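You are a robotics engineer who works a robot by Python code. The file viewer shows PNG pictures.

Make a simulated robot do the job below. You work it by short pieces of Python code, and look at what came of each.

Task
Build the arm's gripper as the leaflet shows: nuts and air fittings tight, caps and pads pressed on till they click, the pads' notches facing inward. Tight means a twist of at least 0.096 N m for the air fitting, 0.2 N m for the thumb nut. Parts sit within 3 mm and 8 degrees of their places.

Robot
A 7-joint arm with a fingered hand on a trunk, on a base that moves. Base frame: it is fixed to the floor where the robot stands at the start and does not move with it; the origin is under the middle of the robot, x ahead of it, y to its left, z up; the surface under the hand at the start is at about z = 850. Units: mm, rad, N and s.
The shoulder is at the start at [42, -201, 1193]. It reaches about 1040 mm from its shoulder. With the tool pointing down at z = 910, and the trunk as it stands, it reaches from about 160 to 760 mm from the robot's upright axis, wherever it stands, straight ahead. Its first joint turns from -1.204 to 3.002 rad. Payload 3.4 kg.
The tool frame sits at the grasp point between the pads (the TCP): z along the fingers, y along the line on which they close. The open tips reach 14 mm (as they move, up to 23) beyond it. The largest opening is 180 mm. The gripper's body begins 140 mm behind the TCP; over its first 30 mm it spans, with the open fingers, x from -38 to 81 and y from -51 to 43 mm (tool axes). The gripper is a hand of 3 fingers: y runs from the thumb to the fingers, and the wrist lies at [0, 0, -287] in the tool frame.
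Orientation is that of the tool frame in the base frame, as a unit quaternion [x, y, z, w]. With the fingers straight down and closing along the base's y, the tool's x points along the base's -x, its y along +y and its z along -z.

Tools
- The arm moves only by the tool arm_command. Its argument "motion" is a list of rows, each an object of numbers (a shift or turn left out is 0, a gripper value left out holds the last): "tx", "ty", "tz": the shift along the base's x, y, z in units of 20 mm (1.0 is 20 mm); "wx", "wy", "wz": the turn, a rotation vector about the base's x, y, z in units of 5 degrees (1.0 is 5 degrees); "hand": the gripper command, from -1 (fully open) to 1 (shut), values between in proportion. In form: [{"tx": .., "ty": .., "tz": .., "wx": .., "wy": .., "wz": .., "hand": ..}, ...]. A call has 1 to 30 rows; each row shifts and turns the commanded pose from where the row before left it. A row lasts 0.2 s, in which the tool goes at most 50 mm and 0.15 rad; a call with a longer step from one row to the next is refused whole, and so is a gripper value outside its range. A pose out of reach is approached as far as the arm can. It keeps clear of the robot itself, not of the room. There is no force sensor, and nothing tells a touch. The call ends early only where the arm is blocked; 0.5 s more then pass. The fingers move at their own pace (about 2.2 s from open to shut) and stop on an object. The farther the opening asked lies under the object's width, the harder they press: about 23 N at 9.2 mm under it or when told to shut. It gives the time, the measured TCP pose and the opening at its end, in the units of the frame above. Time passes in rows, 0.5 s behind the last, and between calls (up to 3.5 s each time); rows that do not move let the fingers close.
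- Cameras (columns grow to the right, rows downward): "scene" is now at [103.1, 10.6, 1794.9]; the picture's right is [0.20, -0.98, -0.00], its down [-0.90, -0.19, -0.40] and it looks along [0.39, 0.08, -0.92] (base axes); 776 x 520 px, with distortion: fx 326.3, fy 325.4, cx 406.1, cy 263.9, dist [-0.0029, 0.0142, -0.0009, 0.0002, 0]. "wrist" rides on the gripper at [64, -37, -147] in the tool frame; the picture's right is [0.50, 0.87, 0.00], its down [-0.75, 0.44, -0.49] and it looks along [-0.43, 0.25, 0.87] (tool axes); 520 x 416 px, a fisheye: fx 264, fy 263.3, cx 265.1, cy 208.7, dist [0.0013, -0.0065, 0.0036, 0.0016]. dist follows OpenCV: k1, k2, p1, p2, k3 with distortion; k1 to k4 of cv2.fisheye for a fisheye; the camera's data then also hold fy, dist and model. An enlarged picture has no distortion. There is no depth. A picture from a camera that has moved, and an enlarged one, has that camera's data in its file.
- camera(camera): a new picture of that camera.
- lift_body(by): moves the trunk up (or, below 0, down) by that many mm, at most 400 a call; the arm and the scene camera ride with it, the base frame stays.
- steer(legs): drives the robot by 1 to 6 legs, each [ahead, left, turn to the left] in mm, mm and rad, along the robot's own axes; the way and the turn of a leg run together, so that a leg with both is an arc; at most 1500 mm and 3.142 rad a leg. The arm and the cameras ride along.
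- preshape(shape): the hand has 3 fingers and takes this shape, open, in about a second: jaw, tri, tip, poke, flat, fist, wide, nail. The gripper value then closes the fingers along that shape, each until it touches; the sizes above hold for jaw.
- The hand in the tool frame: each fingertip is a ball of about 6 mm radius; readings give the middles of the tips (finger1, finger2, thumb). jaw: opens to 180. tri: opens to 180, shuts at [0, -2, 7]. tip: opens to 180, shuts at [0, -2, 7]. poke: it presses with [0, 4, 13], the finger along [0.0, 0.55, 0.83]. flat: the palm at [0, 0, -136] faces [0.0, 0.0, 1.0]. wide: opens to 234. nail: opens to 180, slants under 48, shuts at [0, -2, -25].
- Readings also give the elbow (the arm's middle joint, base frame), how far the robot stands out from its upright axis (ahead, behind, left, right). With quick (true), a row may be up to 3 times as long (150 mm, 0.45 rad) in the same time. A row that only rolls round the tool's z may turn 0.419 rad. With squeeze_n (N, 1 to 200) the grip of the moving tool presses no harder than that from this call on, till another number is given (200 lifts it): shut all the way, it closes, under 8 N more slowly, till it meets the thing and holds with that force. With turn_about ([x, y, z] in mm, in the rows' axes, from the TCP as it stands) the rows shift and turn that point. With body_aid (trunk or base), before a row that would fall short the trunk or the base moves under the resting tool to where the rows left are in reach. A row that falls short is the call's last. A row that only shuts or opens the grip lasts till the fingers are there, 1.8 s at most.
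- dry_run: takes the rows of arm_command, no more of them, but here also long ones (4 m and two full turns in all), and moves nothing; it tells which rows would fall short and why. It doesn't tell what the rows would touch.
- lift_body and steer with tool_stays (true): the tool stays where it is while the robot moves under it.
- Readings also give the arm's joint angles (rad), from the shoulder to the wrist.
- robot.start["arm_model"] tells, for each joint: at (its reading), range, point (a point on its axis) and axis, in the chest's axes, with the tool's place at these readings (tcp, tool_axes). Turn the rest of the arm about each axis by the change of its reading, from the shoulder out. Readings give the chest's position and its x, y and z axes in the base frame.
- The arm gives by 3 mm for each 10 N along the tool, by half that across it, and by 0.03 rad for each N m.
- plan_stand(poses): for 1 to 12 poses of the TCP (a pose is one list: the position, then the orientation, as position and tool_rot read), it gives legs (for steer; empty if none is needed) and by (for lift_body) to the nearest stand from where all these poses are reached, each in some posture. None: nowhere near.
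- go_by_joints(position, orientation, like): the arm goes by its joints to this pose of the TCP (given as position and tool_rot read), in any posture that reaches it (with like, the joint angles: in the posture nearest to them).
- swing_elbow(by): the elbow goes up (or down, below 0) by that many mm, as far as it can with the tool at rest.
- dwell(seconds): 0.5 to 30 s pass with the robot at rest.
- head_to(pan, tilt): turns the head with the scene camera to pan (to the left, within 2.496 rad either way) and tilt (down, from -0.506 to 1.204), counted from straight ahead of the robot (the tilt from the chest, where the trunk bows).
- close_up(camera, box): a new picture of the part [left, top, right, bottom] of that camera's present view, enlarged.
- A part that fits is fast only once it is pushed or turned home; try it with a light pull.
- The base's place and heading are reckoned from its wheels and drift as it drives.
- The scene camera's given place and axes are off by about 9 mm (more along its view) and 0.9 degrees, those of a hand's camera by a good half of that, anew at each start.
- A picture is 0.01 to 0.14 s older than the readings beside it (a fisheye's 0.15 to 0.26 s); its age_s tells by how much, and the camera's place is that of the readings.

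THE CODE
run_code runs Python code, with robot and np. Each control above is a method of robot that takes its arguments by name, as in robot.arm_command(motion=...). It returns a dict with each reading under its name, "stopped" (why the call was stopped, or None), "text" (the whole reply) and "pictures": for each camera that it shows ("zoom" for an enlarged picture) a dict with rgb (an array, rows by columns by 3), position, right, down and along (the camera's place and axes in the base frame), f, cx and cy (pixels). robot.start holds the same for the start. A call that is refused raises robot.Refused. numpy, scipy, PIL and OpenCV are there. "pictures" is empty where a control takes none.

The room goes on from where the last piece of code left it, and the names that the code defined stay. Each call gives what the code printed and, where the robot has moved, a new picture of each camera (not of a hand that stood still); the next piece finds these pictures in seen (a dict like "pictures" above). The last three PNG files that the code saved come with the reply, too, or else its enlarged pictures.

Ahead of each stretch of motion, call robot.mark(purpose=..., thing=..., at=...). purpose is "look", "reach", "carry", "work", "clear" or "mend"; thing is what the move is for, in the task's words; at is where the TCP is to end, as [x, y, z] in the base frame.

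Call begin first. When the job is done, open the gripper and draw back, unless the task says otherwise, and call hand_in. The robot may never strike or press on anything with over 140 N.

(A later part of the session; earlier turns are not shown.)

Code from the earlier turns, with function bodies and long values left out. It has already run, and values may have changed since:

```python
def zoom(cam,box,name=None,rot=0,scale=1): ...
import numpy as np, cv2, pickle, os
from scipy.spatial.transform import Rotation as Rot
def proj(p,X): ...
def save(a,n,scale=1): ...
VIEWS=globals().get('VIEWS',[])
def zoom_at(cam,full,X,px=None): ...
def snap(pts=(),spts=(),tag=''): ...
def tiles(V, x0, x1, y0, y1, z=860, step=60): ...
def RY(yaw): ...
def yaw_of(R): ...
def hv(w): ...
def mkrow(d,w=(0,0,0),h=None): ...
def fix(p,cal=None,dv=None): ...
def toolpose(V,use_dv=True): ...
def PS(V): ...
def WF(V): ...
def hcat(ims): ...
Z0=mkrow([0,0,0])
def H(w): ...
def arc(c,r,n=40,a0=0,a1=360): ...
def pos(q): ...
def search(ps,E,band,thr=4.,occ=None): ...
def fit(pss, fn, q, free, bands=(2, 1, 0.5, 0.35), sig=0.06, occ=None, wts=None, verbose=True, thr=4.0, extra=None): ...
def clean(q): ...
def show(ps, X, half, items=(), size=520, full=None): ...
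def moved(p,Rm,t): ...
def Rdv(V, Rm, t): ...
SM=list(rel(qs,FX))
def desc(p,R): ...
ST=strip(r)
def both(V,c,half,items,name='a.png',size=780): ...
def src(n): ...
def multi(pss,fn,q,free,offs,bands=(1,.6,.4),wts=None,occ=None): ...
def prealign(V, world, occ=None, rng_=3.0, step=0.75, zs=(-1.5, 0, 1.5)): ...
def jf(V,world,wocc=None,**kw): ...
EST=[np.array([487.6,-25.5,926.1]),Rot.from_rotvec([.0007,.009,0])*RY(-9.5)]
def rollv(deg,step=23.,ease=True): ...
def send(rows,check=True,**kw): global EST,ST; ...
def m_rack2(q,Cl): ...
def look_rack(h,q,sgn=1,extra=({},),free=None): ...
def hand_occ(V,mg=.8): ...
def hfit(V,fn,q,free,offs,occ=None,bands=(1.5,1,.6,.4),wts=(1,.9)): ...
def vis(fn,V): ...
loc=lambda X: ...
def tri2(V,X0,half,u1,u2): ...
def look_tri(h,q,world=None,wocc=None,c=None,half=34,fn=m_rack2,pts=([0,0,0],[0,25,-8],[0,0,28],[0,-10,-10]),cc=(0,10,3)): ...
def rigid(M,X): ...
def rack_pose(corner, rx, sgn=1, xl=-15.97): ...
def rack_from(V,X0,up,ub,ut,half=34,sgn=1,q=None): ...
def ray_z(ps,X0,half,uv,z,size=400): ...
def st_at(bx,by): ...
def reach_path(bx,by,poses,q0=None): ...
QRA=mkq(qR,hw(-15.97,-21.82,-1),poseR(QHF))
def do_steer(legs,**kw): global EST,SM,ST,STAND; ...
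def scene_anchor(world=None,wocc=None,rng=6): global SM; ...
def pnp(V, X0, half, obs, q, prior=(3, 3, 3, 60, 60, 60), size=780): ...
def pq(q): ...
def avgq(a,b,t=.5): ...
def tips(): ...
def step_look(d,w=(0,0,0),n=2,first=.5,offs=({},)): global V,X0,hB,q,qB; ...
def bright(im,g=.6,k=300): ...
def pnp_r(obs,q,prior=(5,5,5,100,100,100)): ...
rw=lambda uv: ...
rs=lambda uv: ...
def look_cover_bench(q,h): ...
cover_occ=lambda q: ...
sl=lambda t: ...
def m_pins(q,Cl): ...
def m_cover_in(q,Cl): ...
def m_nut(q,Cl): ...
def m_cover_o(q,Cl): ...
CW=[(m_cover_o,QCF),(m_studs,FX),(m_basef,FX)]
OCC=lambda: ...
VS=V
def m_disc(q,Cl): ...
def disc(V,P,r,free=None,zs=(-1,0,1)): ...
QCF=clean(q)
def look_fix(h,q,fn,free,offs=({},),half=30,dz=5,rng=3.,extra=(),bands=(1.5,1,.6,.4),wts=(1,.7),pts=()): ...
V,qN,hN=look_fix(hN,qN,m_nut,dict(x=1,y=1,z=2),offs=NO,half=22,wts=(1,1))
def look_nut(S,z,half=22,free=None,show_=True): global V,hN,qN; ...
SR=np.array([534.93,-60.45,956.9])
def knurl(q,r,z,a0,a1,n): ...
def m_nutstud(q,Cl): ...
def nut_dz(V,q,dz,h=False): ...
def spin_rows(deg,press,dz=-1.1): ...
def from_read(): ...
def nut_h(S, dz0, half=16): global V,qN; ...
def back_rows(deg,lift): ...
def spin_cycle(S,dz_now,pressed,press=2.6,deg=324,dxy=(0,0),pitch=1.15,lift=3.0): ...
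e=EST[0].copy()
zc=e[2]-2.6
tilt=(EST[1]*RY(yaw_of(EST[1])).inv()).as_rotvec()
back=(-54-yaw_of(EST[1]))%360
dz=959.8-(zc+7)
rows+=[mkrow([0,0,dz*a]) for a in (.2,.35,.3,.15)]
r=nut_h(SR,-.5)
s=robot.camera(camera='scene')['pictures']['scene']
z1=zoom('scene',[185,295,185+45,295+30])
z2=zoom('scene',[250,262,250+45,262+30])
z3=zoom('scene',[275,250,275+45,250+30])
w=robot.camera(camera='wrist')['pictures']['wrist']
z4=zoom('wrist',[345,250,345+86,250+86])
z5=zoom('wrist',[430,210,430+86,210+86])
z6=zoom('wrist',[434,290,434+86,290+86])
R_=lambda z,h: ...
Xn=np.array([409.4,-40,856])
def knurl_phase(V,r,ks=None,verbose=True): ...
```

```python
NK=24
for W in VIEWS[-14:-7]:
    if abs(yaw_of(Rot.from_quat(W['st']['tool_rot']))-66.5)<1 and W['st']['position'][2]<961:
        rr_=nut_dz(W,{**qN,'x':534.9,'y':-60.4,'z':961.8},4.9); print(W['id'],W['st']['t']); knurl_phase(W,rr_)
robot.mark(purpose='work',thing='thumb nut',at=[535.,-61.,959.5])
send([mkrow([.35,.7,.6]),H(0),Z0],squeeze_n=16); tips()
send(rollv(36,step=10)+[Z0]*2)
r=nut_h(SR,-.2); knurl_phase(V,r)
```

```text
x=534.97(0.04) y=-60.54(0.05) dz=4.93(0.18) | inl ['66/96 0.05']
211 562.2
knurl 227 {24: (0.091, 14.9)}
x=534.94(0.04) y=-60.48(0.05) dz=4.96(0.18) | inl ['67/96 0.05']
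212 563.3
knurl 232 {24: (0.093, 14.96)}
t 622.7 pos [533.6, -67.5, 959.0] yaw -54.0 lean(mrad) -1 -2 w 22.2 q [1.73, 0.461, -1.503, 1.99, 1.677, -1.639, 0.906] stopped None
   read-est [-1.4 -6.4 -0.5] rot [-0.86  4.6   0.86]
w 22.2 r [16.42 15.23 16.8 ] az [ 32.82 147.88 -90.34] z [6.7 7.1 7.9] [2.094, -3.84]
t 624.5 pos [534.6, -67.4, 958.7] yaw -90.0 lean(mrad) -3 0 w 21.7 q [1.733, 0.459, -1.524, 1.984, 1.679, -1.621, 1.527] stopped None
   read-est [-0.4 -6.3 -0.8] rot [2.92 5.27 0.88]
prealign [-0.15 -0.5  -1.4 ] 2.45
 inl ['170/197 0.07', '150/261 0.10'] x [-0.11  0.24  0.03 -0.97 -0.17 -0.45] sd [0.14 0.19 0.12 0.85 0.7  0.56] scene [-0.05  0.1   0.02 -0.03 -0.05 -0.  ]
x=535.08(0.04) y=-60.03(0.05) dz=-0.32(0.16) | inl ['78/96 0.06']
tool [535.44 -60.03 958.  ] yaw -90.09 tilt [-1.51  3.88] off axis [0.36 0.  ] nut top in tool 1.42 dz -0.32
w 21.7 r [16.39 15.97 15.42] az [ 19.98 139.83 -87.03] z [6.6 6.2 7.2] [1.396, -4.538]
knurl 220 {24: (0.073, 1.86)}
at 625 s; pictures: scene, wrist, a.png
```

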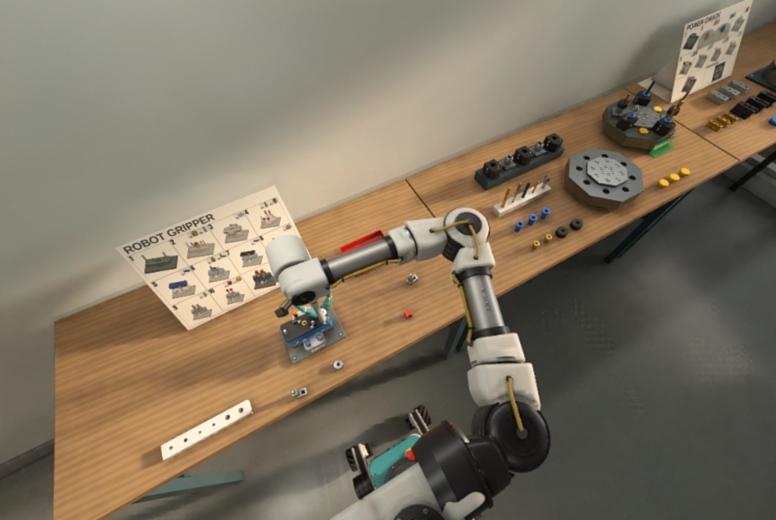

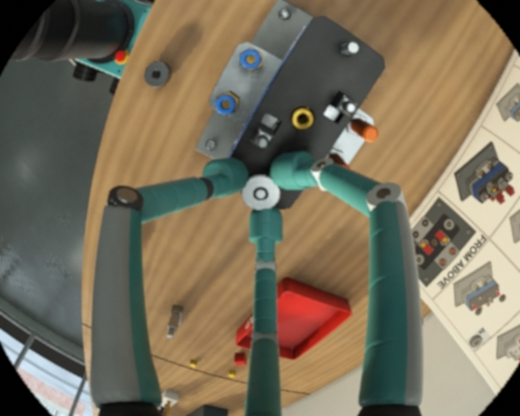

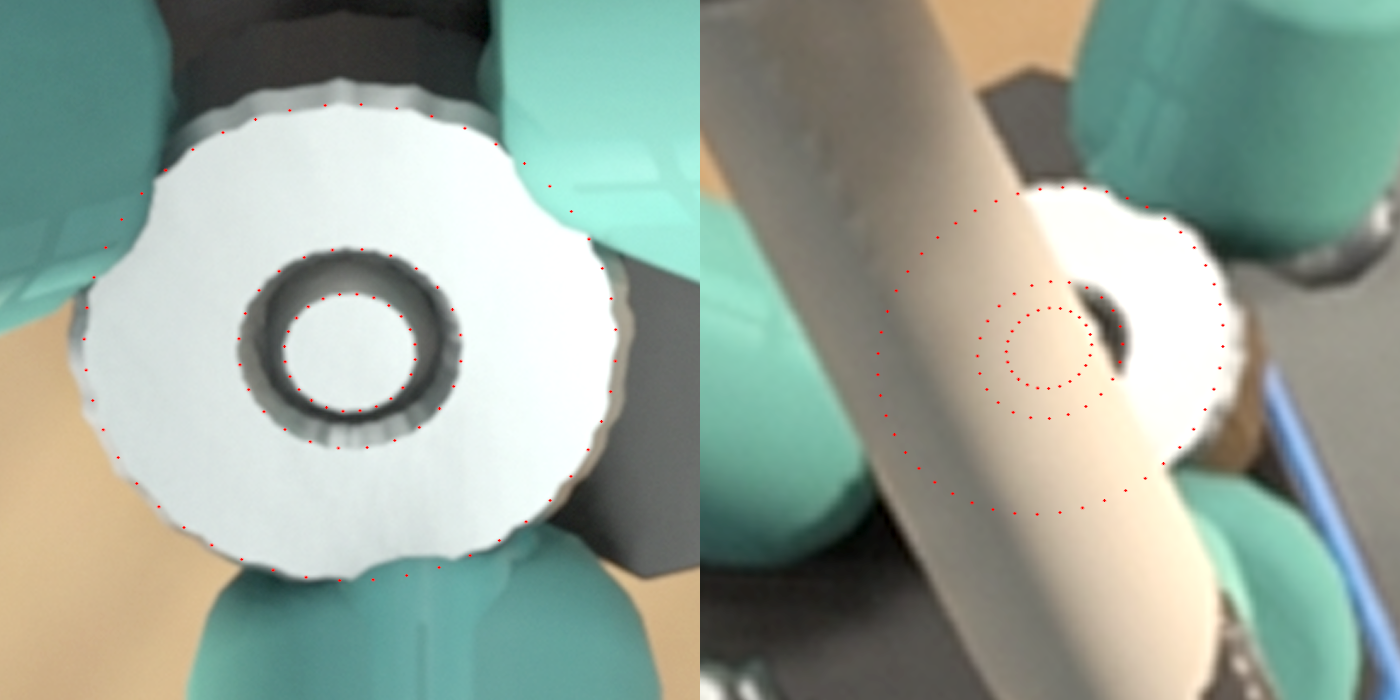

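```python
send(rollv(11,step=6,ease=False)+[Z0]*2)
r=nut_h(SR,-.3); knurl_phase(V,r)
```

```text
t 625.5 pos [534.1, -67.5, 958.8] yaw -100.3 lean(mrad) -5 3 w 21.7 q [1.733, 0.463, -1.524, 1.986, 1.682, -1.618, 1.709] stopped None
   read-est [-1.34 -7.47  0.8 ] rot [ 4.13  1.26 13.69]
prealign [-0.5  -0.85 -0.7 ] 3.01
 inl ['181/217 0.06', '192/262 0.10'] x [-0.15  0.22 -0.22  0.04 -0.41  2.57] sd [0.12 0.18 0.11 0.77 0.59 0.49] scene [ 0.13 -0.09  0.08 -0.1  -0.02  0.  ]
x=534.95(0.04) y=-60.36(0.05) dz=-0.36(0.16) | inl ['72/96 0.05']
tool [534.8  -60.26 958.49] yaw -100.26 tilt [0.45 3.06] off axis [-0.15  0.09] nut top in tool 1.94 dz -0.36
w 21.7 r [16.1  16.26 15.42] az [ 20.35 150.12 -87.03] z [7.7 7.3 7.2] [1.222, -4.712]
knurl 216 {24: (0.082, 6.76)}
at 626 s; pictures: scene, wrist, a.png
```

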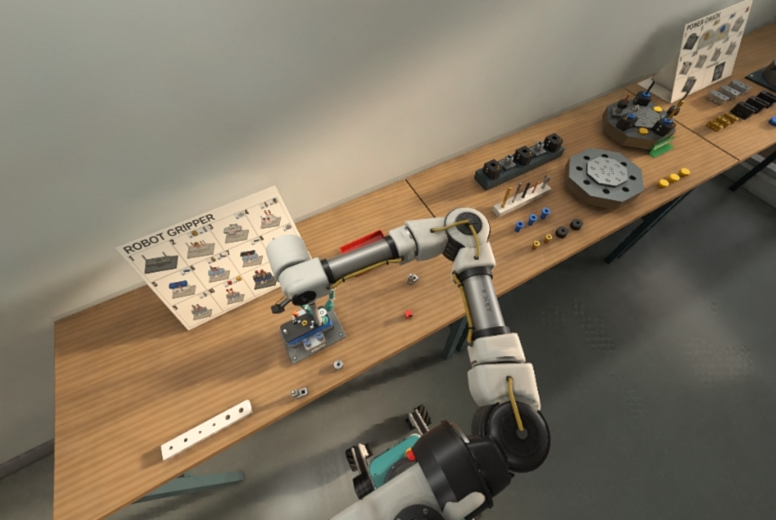

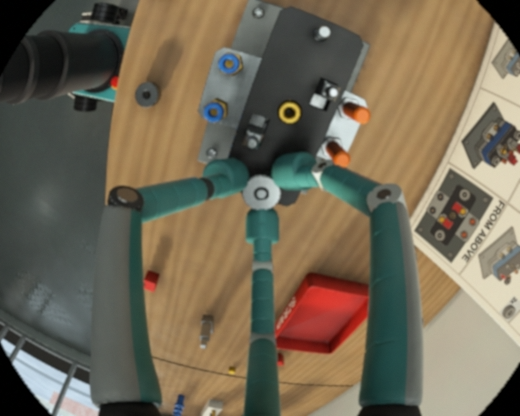

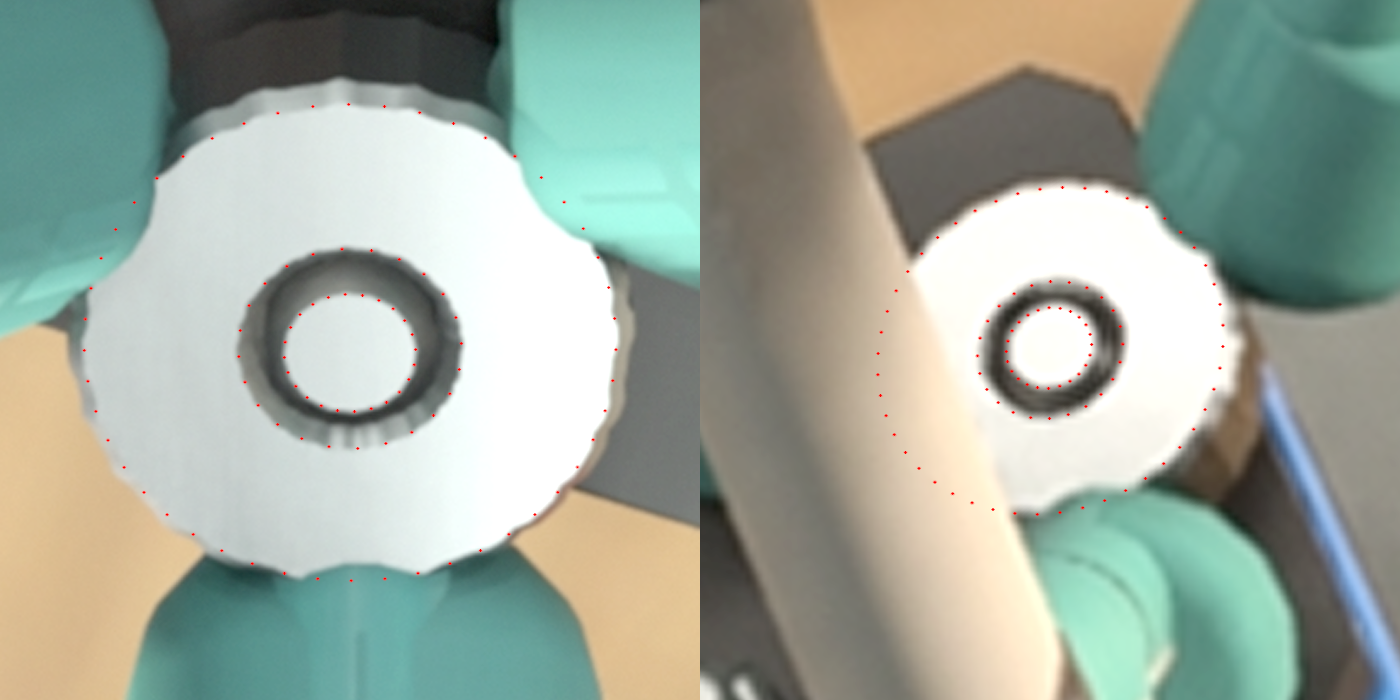

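```python
PH=[2.89,1.86,6.76]
def turn_look(S,deg,dz0,step=10):
    global r
    y0=yaw_of(EST[1]); send(rollv(deg,step=step)+[Z0]*2); r=nut_h(S,dz0); ph=knurl_phase(V,r,verbose=False)[24][1]; dy=(y0-yaw_of(EST[1]))%360
    print('hand turned %.1f; knurl %.2f; nut turned %.1f (mod 15); short of the hand by %.1f (mod 15)'%(dy,ph,(PH[-1]-ph)%15,(dy-(PH[-1]-ph)+3)%15-3)); PH.append(ph)
turn_look(SR,30,-.4)
```

```text
t 627.0 pos [533.5, -57.1, 959.3] yaw -130.9 lean(mrad) -2 10 w 14.9 q [1.761, 0.459, -1.543, 1.991, 1.696, -1.588, 2.246] stopped None
   read-est [-1.3   3.16  0.81] rot [  7.98  -0.03 -10.63]
Traceback (most recent call last):
  File "code337", line 4, in turn_look
    y0=yaw_of(EST[1]); send(rollv(deg,step=step)+[Z0]*2); r=nut_h(S,dz0); ph=knurl_phase(V,r,verbose=False)[24][1]; dy=(y0-yaw_of(EST[1]))%360
                                                            ~~~~~^^^^^^^
  File "code329", line 8, in nut_h
    Rdv(V,np.eye(3),EST[0]-toolpose(V)[0]); jf(V,CW,OCC())
                                            ~~^^^^^^^^^^^^
  File "code190", line 20, in jf
    prealign(V,world,wocc); return jfit(V,world,wocc,bands=(1.2,.8,.6,.4),**kw)
    ~~~~~~~~^^^^^^^^^^^^^^
  File "code190", line 5, in prealign
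    if occ is not None: E=E[~occ(E[:,:3],C)]
                             ~~~^^^^^^^^^^^
TypeError: cannot unpack non-iterable float object
at 627 s; pictures: scene, wrist, 5129_zoom.png, 5130_zoom.png, 5131_zoom.png
```

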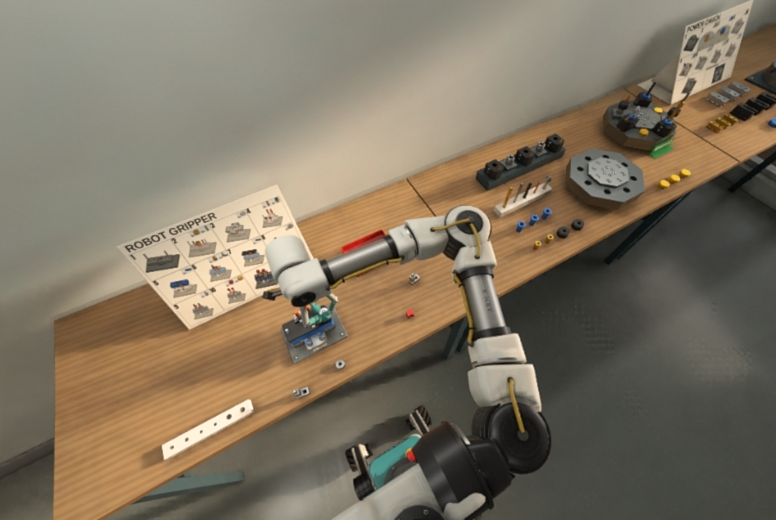

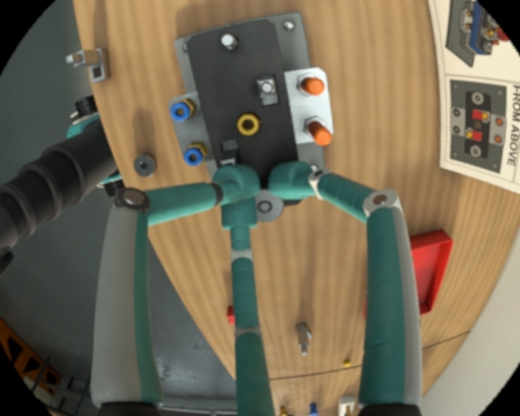

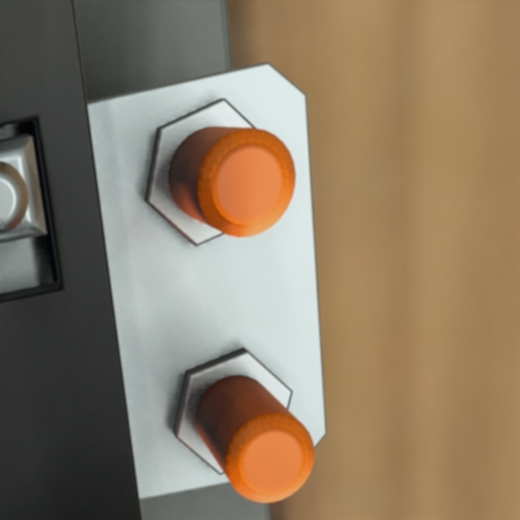

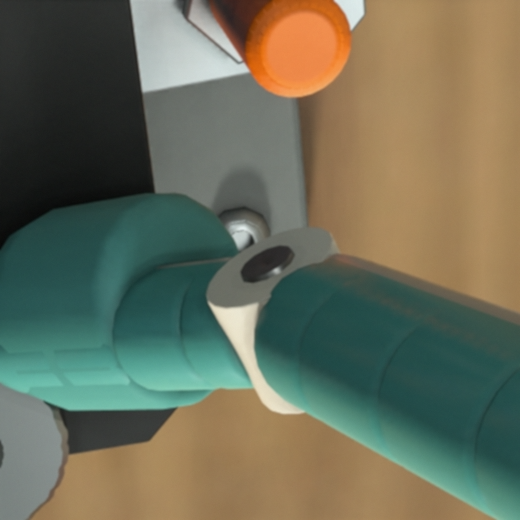

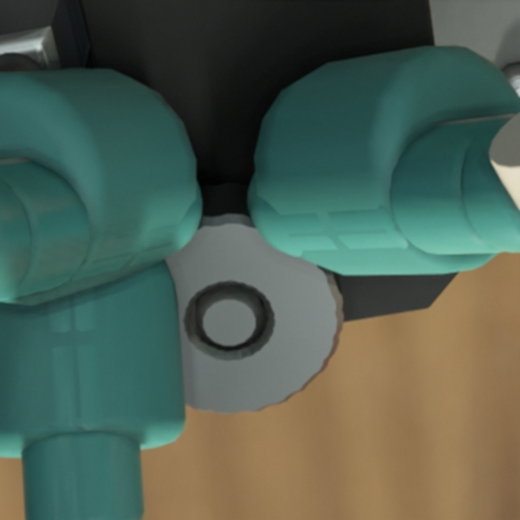

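```python
KP=list(PH); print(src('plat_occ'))
import re,glob
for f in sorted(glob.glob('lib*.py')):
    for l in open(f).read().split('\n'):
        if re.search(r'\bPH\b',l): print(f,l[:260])
print(ST['fingertips'],ST['robot x, y, heading'])
```

```text
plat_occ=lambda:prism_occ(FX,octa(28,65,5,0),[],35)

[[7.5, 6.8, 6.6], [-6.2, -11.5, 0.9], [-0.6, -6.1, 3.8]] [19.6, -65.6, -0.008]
at 627 s; pictures: none, as the robot has not moved
```

```python
def uses(name):
    out=[]
    def names(c):
        s=set(c.co_names)
        for k in c.co_consts:
            if hasattr(k,'co_names'): s|=names(k)
        return s
    for k,v in list(globals().items()):
        if callable(v) and hasattr(v,'__code__') and name in names(v.__code__): out.append(k)
    return out
print(uses('PH')); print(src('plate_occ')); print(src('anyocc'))
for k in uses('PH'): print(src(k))
```

```text
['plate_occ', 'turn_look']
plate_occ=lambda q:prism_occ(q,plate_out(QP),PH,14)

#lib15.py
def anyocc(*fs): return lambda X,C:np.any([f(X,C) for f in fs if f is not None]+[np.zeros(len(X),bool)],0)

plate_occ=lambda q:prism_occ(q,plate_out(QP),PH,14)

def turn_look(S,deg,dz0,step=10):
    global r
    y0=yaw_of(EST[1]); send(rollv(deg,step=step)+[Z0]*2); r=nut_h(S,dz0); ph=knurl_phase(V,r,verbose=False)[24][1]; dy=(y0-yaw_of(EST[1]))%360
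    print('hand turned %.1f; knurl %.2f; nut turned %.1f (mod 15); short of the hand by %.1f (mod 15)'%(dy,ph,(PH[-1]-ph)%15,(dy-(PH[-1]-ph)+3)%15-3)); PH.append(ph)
at 627 s; pictures: none, as the robot has not moved
```

```python
PH=[]
def turn_look(S,deg,dz0,step=10):
    global r
    y0=yaw_of(EST[1]); send(rollv(deg,step=step)+[Z0]*2); r=nut_h(S,dz0); ph=knurl_phase(V,r,verbose=False)[24][1]; dy=(y0-yaw_of(EST[1]))%360
    print('hand turned %.1f; knurl %.2f; nut turned %.1f (mod 15); short of the hand by %.1f (mod 15)'%(dy,ph,(KP[-1]-ph)%15,(dy-(KP[-1]-ph)+3)%15-3)); KP.append(ph)
from_read(); o=pos(QCF); c=SR
V=snap(spts=[c]+[o+[0,a,0] for a in (-40,40)]); tiles(V,o[0]-62,o[0]+62,o[1]-85,o[1]+85,z=915,step=70); V['wz'].append(zoom_at('wrist',V['w'],c))
Rdv(V,np.eye(3),EST[0]-toolpose(V)[0]); prealign(V,CW,OCC(),rng_=8); SM0=[SM[0].copy(),SM[1].copy()]; sz=V['sz']; V['sz']=[]; jf(V,CW,OCC()); V['sz']=sz; V['SS']=[moved(p,*SM) for p in sz]
print(desc(*toolpose(V))); p,R=toolpose(V); print([np.round(p+R@f-SR,1) for f in np.array(ST['fingertips'])])
r=clean(multi([PS(V)],m_nutstud,{**qN,'x':SR[0],'y':SR[1],'z':956.6,'dz':-.3},dict(x=1,y=1,dz=1),[dict(x=a,y=b) for a in (-.6,0,.6) for b in (-.6,0,.6)],bands=(.8,.5,.35))); knurl_phase(V,r)
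both(V,SR+[0,12,0],45,[(m_nutstud,r)]+CW[:2]+[(m_rack2,QRA)])
```

```text
prealign [-0.75 -1.1  -0.7 ] 3.5
prealign [ 0.2  -0.15  0.  ] 2.48
 inl ['137/208 0.10'] x [0.04 0.02 0.65 0.14 0.74 1.71] sd [0.15 0.21 0.13 0.93 0.73 0.96] scene [0. 0. 0. 0. 0. 0.]
[534.1  -50.54 959.85] yaw -130.74 tilt [8.29 1.81]
[array([ 9.2, 11.2, -3.7]), array([-13.6,  12.7,   2.1]), array([-5.8, 13.5, -0.8])]
x=534.34(0.04) y=-61.21(0.05) dz=-0.34(0.16) | inl ['70/96 0.07']
knurl 173 {24: (0.087, 1.83)}
at 627 s; pictures: a.png
```

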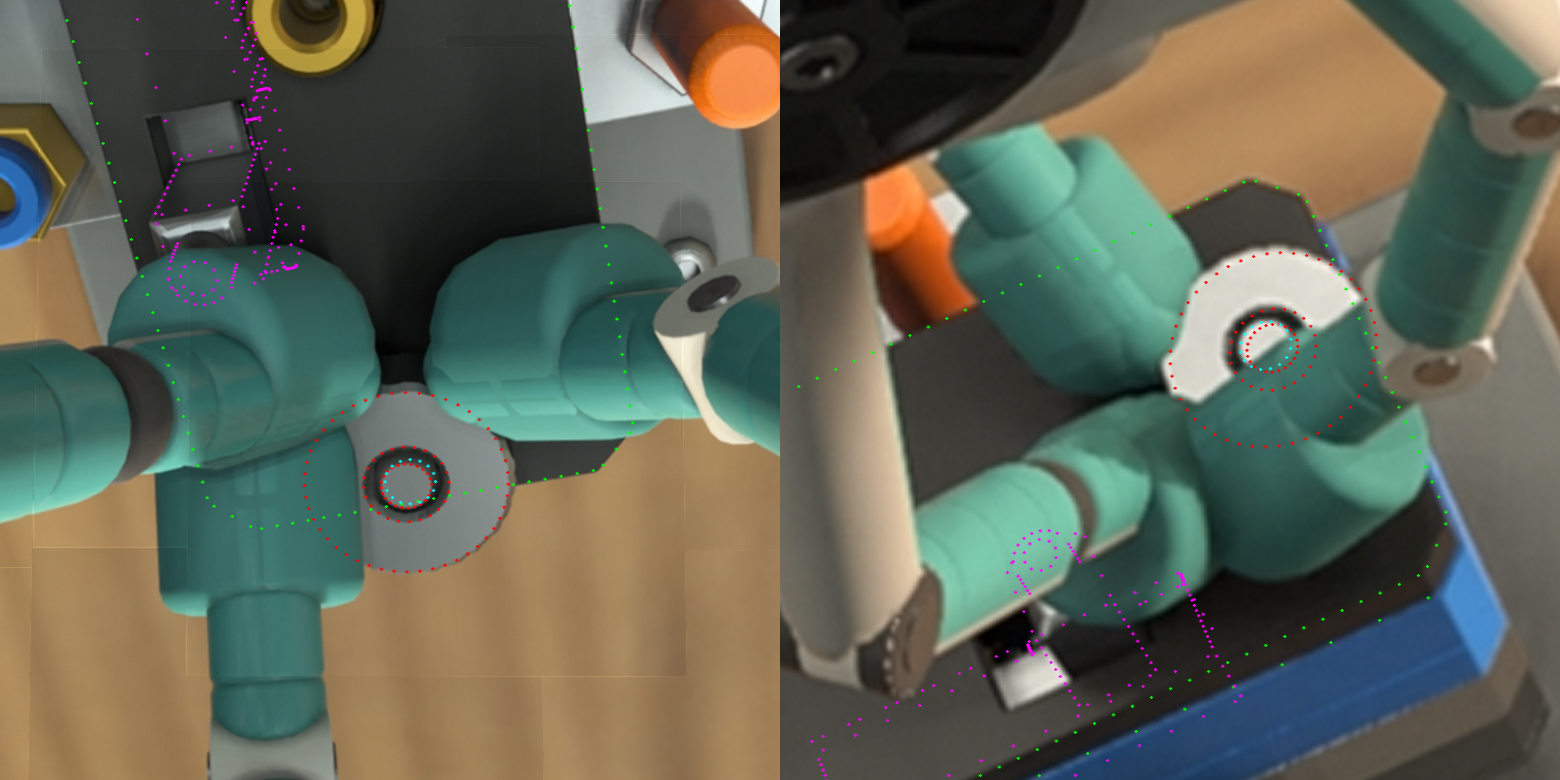

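```python
KP.append(1.83)
robot.mark(purpose='mend',thing='thumb nut',at=[535.,-60.5,959.])
send([H(31),Z0,Z0])
r=nut_h(SR,-.35); knurl_phase(V,r)
```

```text
t 628.8 pos [533.0, -65.8, 959.6] yaw -131.2 lean(mrad) -2 -1 w 31.3 q [1.765, 0.463, -1.546, 1.988, 1.698, -1.6, 2.246] stopped None
   read-est [ -1.1  -15.26  -0.25] rot [-9.13  0.04 -8.51]
prealign [ 0.2 -1.9  0. ] 3.27
 inl ['169/203 0.07', '170/264 0.10'] x [-0.35  0.2  -0.35  0.44 -1.88 -0.13] sd [0.12 0.18 0.12 0.83 0.6  0.58] scene [-0.17 -0.03  0.04 -0.07 -0.02  0.05]
x=534.87(0.04) y=-60.69(0.05) dz=-0.12(0.16) | inl ['82/96 0.05']
tool [534.22 -59.63 959.78] yaw -131.24 tilt [-1.14 -0.25] off axis [-0.65  1.06] nut top in tool 3.00 dz -0.12
w 31.3 r [22.49 22.07 22.21] az [ 29.87 148.9  -88.19] z [7.9 6.9 6.5] [0.698, -5.236]
knurl 305 {24: (0.042, 1.65)}
at 629 s; pictures: scene, wrist, a.png
```

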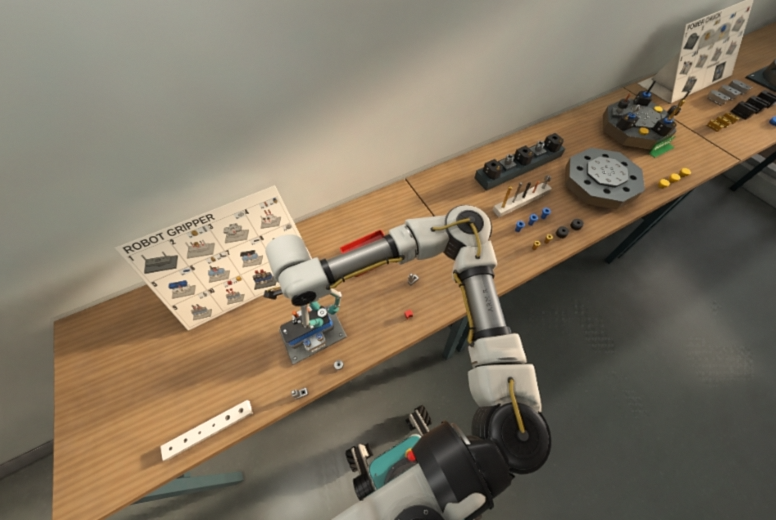

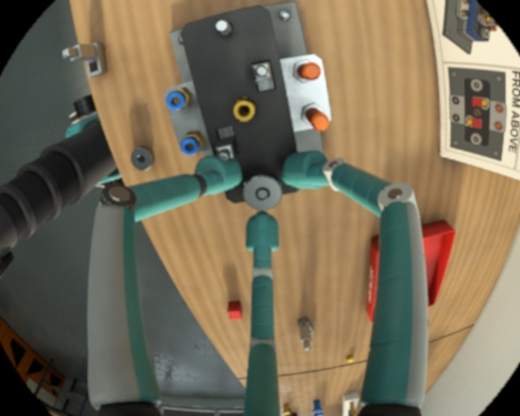

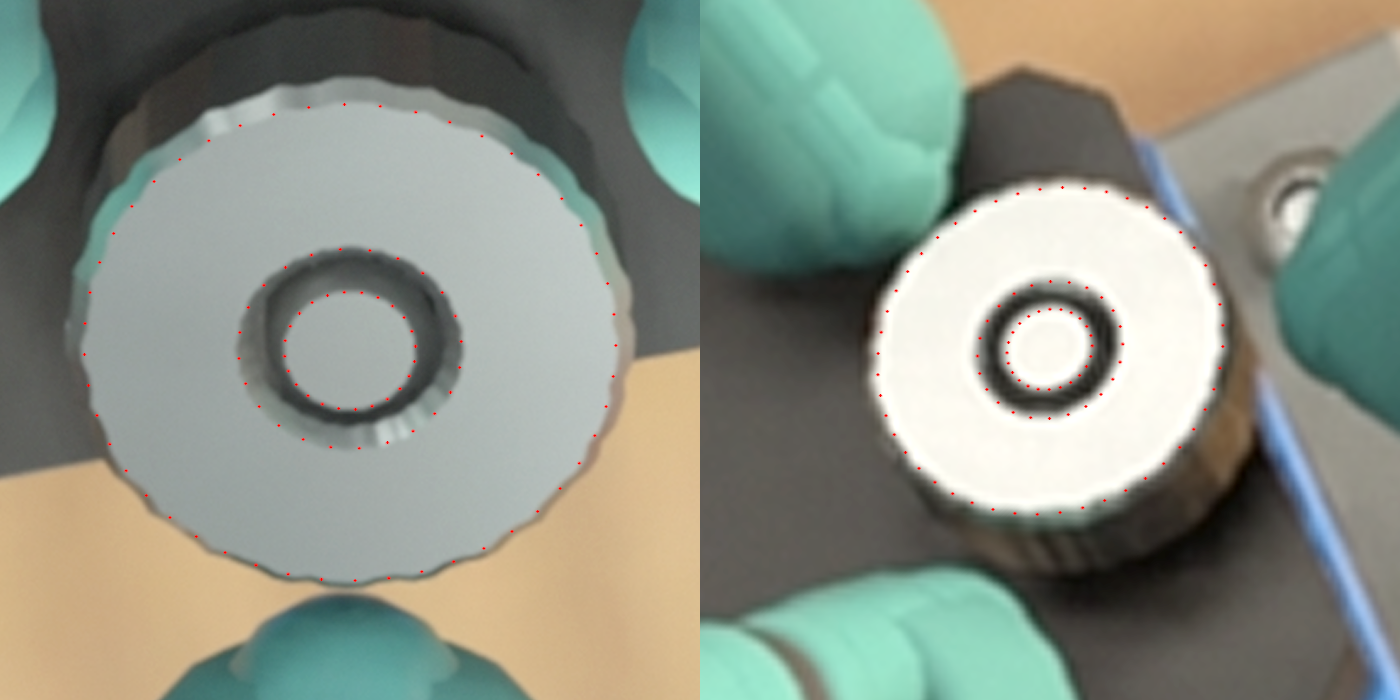

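```python
KP.append(1.65)
robot.mark(purpose='work',thing='thumb nut',at=[534.9,-60.6,959.5])
send([mkrow([.6,-1.0,0],[0,0,np.radians(5)],hv(35))]+rollv(-72,step=20)+[Z0,H(0),Z0],squeeze_n=9.5)
r=nut_h(SR,-.2); KP.append(knurl_phase(V,r)[24][1])
turn_look(SR,13,-.3,step=7)
turn_look(SR,12,-.3,step=7)
```

```text
t 631.9 pos [533.9, -67.9, 958.9] yaw -53.9 lean(mrad) -4 2 w 22.4 q [1.728, 0.463, -1.503, 1.988, 1.681, -1.637, 0.901] stopped None
   read-est [-0.92 -7.27 -0.88] rot [1.84 4.73 5.99]
prealign [-0.15 -0.15 -0.7 ] 2.46
 inl ['154/196 0.06', '171/262 0.09'] x [-0.28 -0.11  0.6  -0.5   0.09 -1.49] sd [0.16 0.24 0.12 0.95 0.76 0.63] scene [ 0.05  0.05  0.04 -0.05 -0.04  0.02]
x=534.82(0.05) y=-60.89(0.04) dz=-0.35(0.16) | inl ['79/96 0.06']
tool [534.5  -60.54 959.41] yaw -53.96 tilt [2.51 0.98] off axis [-0.32  0.35] nut top in tool 2.86 dz -0.35
w 22.4 r [16.61 16.86 17.6 ] az [ 33.21 154.35 -89.67] z [7.  6.7 7.1] [2.094, -3.84]
knurl 227 {24: (0.091, 2.71)}
t 633.3 pos [534.6, -68.7, 958.6] yaw -67.0 lean(mrad) -4 5 w 21.9 q [1.73, 0.466, -1.503, 1.99, 1.682, -1.634, 1.127] stopped None
   read-est [ 0.1  -8.16 -0.81] rot [ 2.31  3.51 -0.66]
prealign [-0.5  -0.15  0.  ] 2.56
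 inl ['156/206 0.08', '167/251 0.09'] x [ 0.17  0.4  -0.46 -0.53 -0.27 -0.98] sd [0.17 0.23 0.09 0.87 0.8  0.66] scene [ 0.02  0.01  0.05 -0.05 -0.05 -0.01]
x=535.20(0.04) y=-60.30(0.04) dz=-0.34(0.16) | inl ['80/96 0.06']
tool [535.37 -60.79 958.78] yaw -67.09 tilt [4.22 3.52] off axis [ 0.17 -0.49] nut top in tool 2.23 dz -0.34
w 21.9 r [16.57 16.5  15.8 ] az [ 23.47 143.13 -90.  ] z [6.6 7.  6.5] [1.92, -4.014]
hand turned 13.1; knurl 2.78; nut turned 14.9 (mod 15); short of the hand by -1.8 (mod 15)
t 634.4 pos [535.0, -68.5, 958.8] yaw -78.6 lean(mrad) -3 5 w 22.8 q [1.731, 0.464, -1.506, 1.988, 1.682, -1.632, 1.326] stopped None
   read-est [-0.37 -7.71  0.02] rot [0.52 0.76 9.42]
prealign [-0.85 -0.15  0.  ] 2.52
 inl ['173/206 0.06', '154/257 0.10'] x [ 0.18  0.27 -0.53 -0.66  0.49  0.93] sd [0.15 0.2  0.1  0.8  0.75 0.57] scene [-0.01 -0.    0.   -0.05 -0.05  0.03]
x=535.05(0.04) y=-60.25(0.05) dz=-0.30(0.16) | inl ['77/96 0.06']
tool [535.41 -60.64 958.88] yaw -78.46 tilt [2.41 2.43] off axis [ 0.36 -0.39] nut top in tool 2.29 dz -0.30
w 22.8 r [15.34 15.51 17.2 ] az [ 22.22 141.28 -90.33] z [6.9 7.1 7.7] [2.269, -4.189]
hand turned 11.4; knurl 2.17; nut turned 0.6 (mod 15); short of the hand by 10.8 (mod 15)
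at 634 s; pictures: scene, wrist, a.png
```

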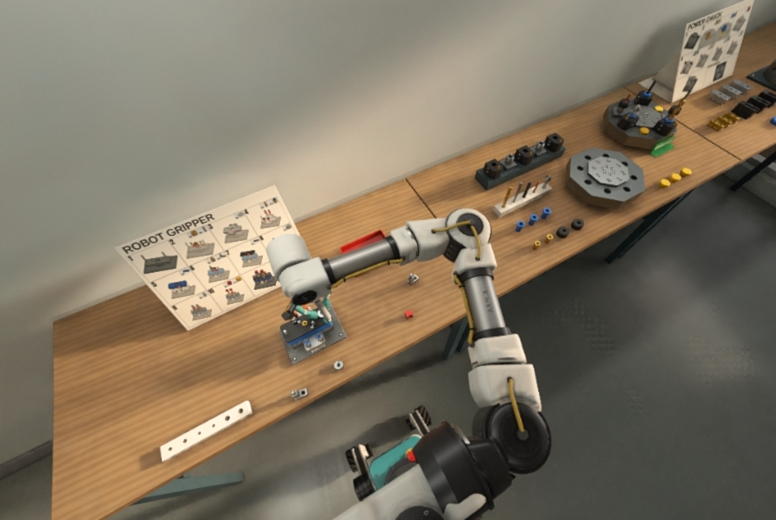

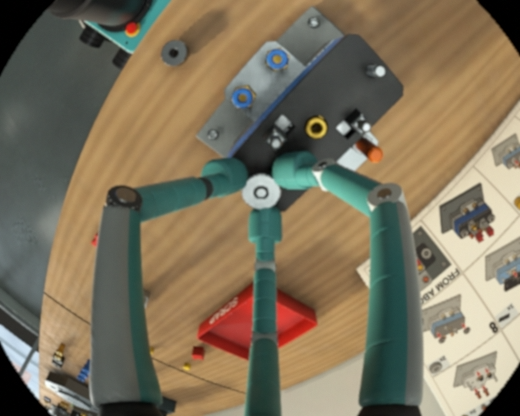

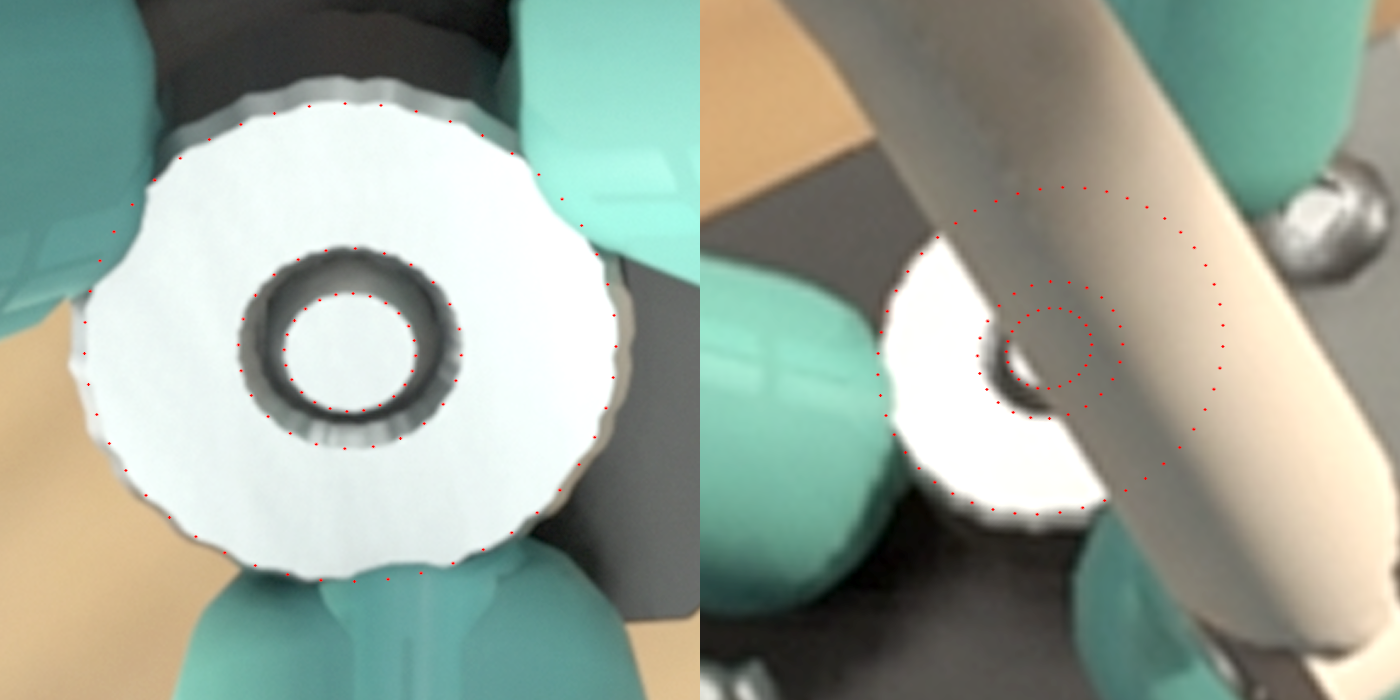

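```python
Ws=[W for W in VIEWS if W['st']['t']>620 and W.get('dv') is not None]
ims=[];im2=[]
for W in Ws:
    try:
        rr_=clean(fit([PS(W)],m_nutstud,{**qN,'x':SR[0],'y':SR[1]-.2,'z':956.6,'dz':-.3},dict(x=1,y=1,dz=1),bands=(1.2,.8,.5,.35),verbose=False)); ph=knurl_phase(W,rr_,verbose=False)
    except Exception as e: print(e); continue
    print(W['id'],W['st']['t'],round(yaw_of(Rot.from_quat(W['st']['tool_rot'])),1),ph)
    # unrolled rim: columns = world azimuth, rows = radius
    a=np.radians(np.arange(0,360,.25)); rad=np.linspace(13.4,11.2,44); G=pos(rr_)+np.stack([rad[:,None]*np.cos(a),rad[:,None]*np.sin(a),0*a+0*rad[:,None]],-1)
    p=PS(W)[-1]; uv=proj(p,G).astype(np.float32); im=cv2.remap(p['rgb'],uv[...,0],uv[...,1],cv2.INTER_CUBIC); im=cv2.resize(im,(1440,90)); im[::3,8::60]=(255,0,0); cv2.putText(im,str(W['st']['t']),(3,85),0,.5,(255,0,0),1); ims.append(im)
save(np.vstack(ims),'a.png')
```

```text
222 620.6 -54.0 {24: (0.089, 2.89)}
223 624.5 -90.0 {24: (0.073, 1.86)}
224 625.5 -100.3 {24: (0.082, 6.76)}
225 627.0 -130.9 {24: (0.093, 1.67)}
226 627.0 -130.9 {24: (0.087, 1.82)}
227 628.8 -131.2 {24: (0.042, 1.65)}
228 631.9 -53.9 {24: (0.092, 2.73)}
229 633.3 -67.0 {24: (0.093, 2.78)}
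230 634.4 -78.6 {24: (0.091, 2.17)}
at 634 s; pictures: a.png
```

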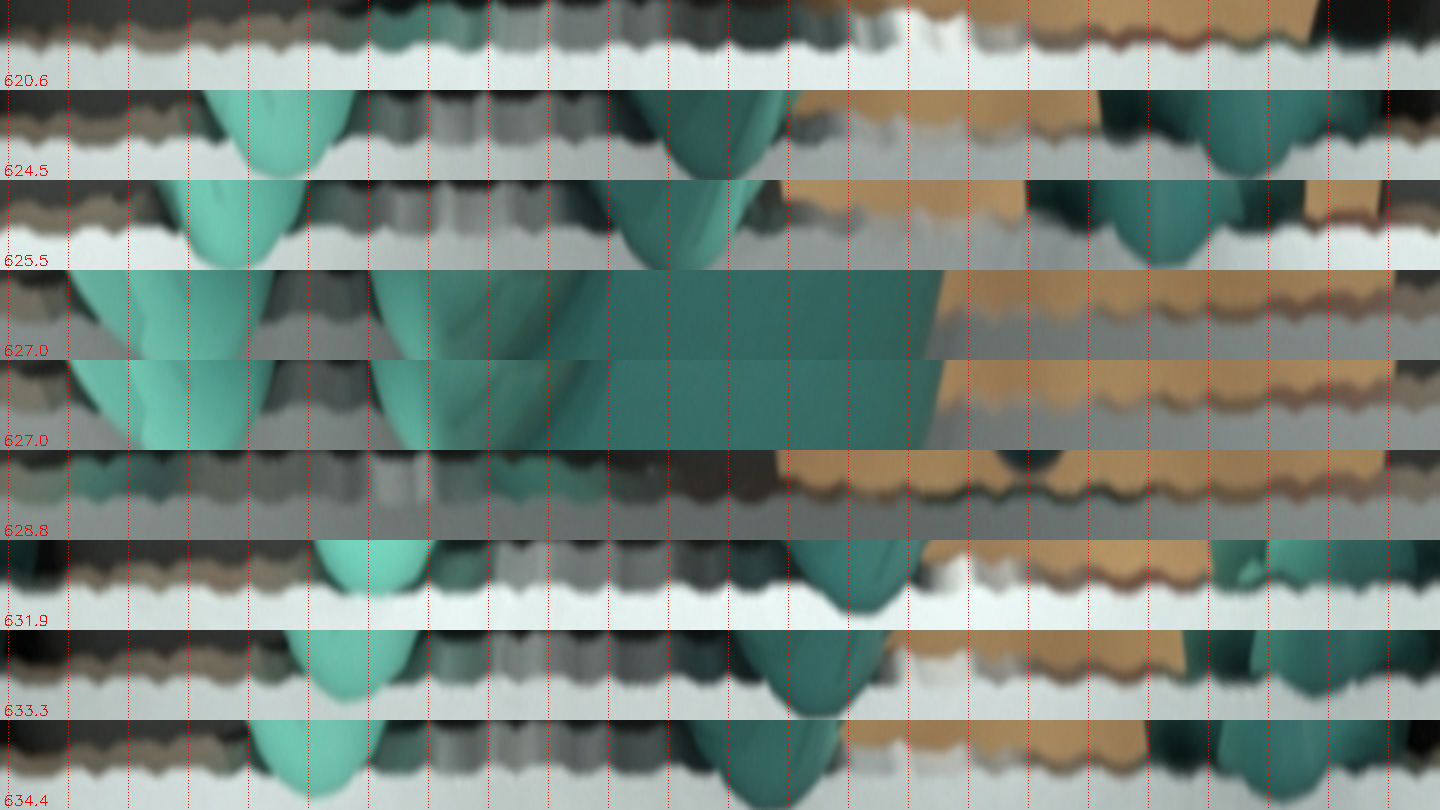

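```python
def rim(W,dz=-.3,S=None):
    S=SR if S is None else S
    r=clean(multi_q([PS(W)],m_nutstud,{**qN,'x':S[0],'y':S[1],'z':S[2]+dz,'dz':dz},dict(x=1,y=1,dz=1)))
    ps=PS(W); C=ps[0]['position']; n=720; E=arc((0,0,0),12.15,n); E[:,:3]+=pos(r)
    Y,nn,ok,s=search(ps,E,.45,3.); a=np.radians((np.arange(n)+.5)*360/n); d=Y-C; P=C+d*((r['z']-C[2])/d[:,2])[:,None]; rr=np.hypot(*(P[:,:2]-pos(r)[:2]).T); ok=ok&(np.abs(rr-12.15)<.35)
    A=np.c_[np.ones(n),np.cos(a),np.sin(a),np.cos(2*a),np.sin(2*a),np.cos(3*a),np.sin(3*a)]; c=np.linalg.lstsq(A[ok],rr[ok],rcond=None)[0]; return a,rr-A@c,ok
def multi_q(pss,fn,q,free):
    best=None
    for a in (-.6,0,.6):
        for b in (-.6,0,.6):
            r=fit(pss,fn,{**q,'x':q['x']+a,'y':q['y']+b},free,bands=(.8,.5,.35),verbose=False); s=sum(p[1].sum() for p in r['_pts'])
            if best is None or s>best[0]: best=(s,r)
    return best[1]
RM={W['id']:rim(W) for W in Ws}
for i in (222,228,229):
    a,e,ok=RM[i]; sp=np.array([abs((e[ok]*np.exp(-1j*k*a[ok])).mean())*2 for k in range(100)]); print(i,[(int(k),round(sp[k],3)) for k in np.argsort(-sp)[:8]])
```

```text
222 [(24, np.float64(0.091)), (5, np.float64(0.032)), (4, np.float64(0.028)), (7, np.float64(0.021)), (21, np.float64(0.019)), (36, np.float64(0.017)), (6, np.float64(0.017)), (43, np.float64(0.017))]
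228 [(24, np.float64(0.092)), (27, np.float64(0.047)), (21, np.float64(0.039)), (12, np.float64(0.031)), (8, np.float64(0.029)), (22, np.float64(0.027)), (13, np.float64(0.027)), (5, np.float64(0.027))]
229 [(24, np.float64(0.094)), (21, np.float64(0.054)), (27, np.float64(0.034)), (8, np.float64(0.026)), (10, np.float64(0.024)), (30, np.float64(0.024)), (40, np.float64(0.022)), (5, np.float64(0.021))]
at 634 s; pictures: none, as the robot has not moved
```

```python
robot.mark(purpose='work',thing='thumb nut',at=[534.9,-60.6,959.0])
def turn_look(S,deg,dz0,step=10,sq=None,pre=()):
    global r
    y0=yaw_of(EST[1]); send(list(pre)+rollv(deg,step=step)+[Z0]*1,**({} if sq is None else dict(squeeze_n=sq))); r=nut_h(S,dz0); ph=knurl_phase(V,r,verbose=False)[24][1]; dy=(y0-yaw_of(EST[1]))%360
    print('>>> hand turned %.1f; knurl %.2f; nut turned %.1f (mod 15)'%(dy,ph,(KP[-1]-ph+2)%15-2)); KP.append(ph)
turn_look(SR,9,-.3,step=5,sq=15,pre=[Z0])
if np.linalg.norm(EST[0][:2]-pos(r)[:2])<2.5: turn_look(SR,9,-.3,step=5)
```

```text
t 635.8 pos [530.2, -69.2, 959.3] yaw -87.7 lean(mrad) -1 4 w 16.4 q [1.735, 0.466, -1.508, 1.995, 1.684, -1.63, 1.494] stopped None
   read-est [-5.21 -8.56  0.42] rot [ 1.45 -0.5  -4.73]
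prealign [ 3.   -0.85  2.1 ] 2.05
 inl ['133/177 0.05', '151/228 0.09'] x [ 1.17  0.48 -1.59  0.08 -0.36  0.14] sd [0.21 0.2  0.12 0.85 1.22 0.7 ] scene [-0.14 -0.14  0.   -0.06 -0.04 -0.02]
x=534.83(0.05) y=-61.35(0.05) dz=-0.40(0.18) | inl ['70/96 0.07']
tool [535.54 -61.75 960.42] yaw -87.81 tilt [0.58 2.26] off axis [ 0.7 -0.4] nut top in tool 3.93 dz -0.40
w 16.4 r [12.4  14.04 13.41] az [ 169.78 -116.2   -88.29] z [-3.6  0.   5.1] [1.571, -4.363]
>>> hand turned 9.3; knurl 2.64; nut turned -0.5 (mod 15)
t 637.2 pos [529.9, -69.1, 959.3] yaw -96.9 lean(mrad) -3 -3 w 9.3 q [1.754, 0.461, -1.525, 1.99, 1.7, -1.621, 1.651] stopped None
   read-est [-5.64 -7.35 -1.12] rot [-3.59  0.85 -1.51]
prealign [ 0.2  -0.15  0.  ] 2.74
 inl ['164/207 0.07', '151/235 0.11'] x [-0.38  0.2   0.15 -0.4  -1.12 -1.4 ] sd [0.17 0.2  0.12 0.84 0.89 0.68] scene [ 0.08  0.23  0.03 -0.03 -0.04 -0.01]
x=535.15(0.12) y=-60.35(0.08) dz=-0.80(1.00) | inl ['15/96 0.07']
tool [530.89 -61.35 960.11] yaw -96.96 tilt [-2.14  3.54] off axis [-4.26 -1.  ] nut top in tool 4.01 dz -0.80
w 9.3 r [12.22 12.91 11.9 ] az [ 169.15 -112.79  -89.04] z [-1.2  2.1  6.1] [1.396, -4.538]
>>> hand turned 9.1; knurl 2.62; nut turned 0.0 (mod 15)
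at 637 s; pictures: scene, wrist, a.png
```

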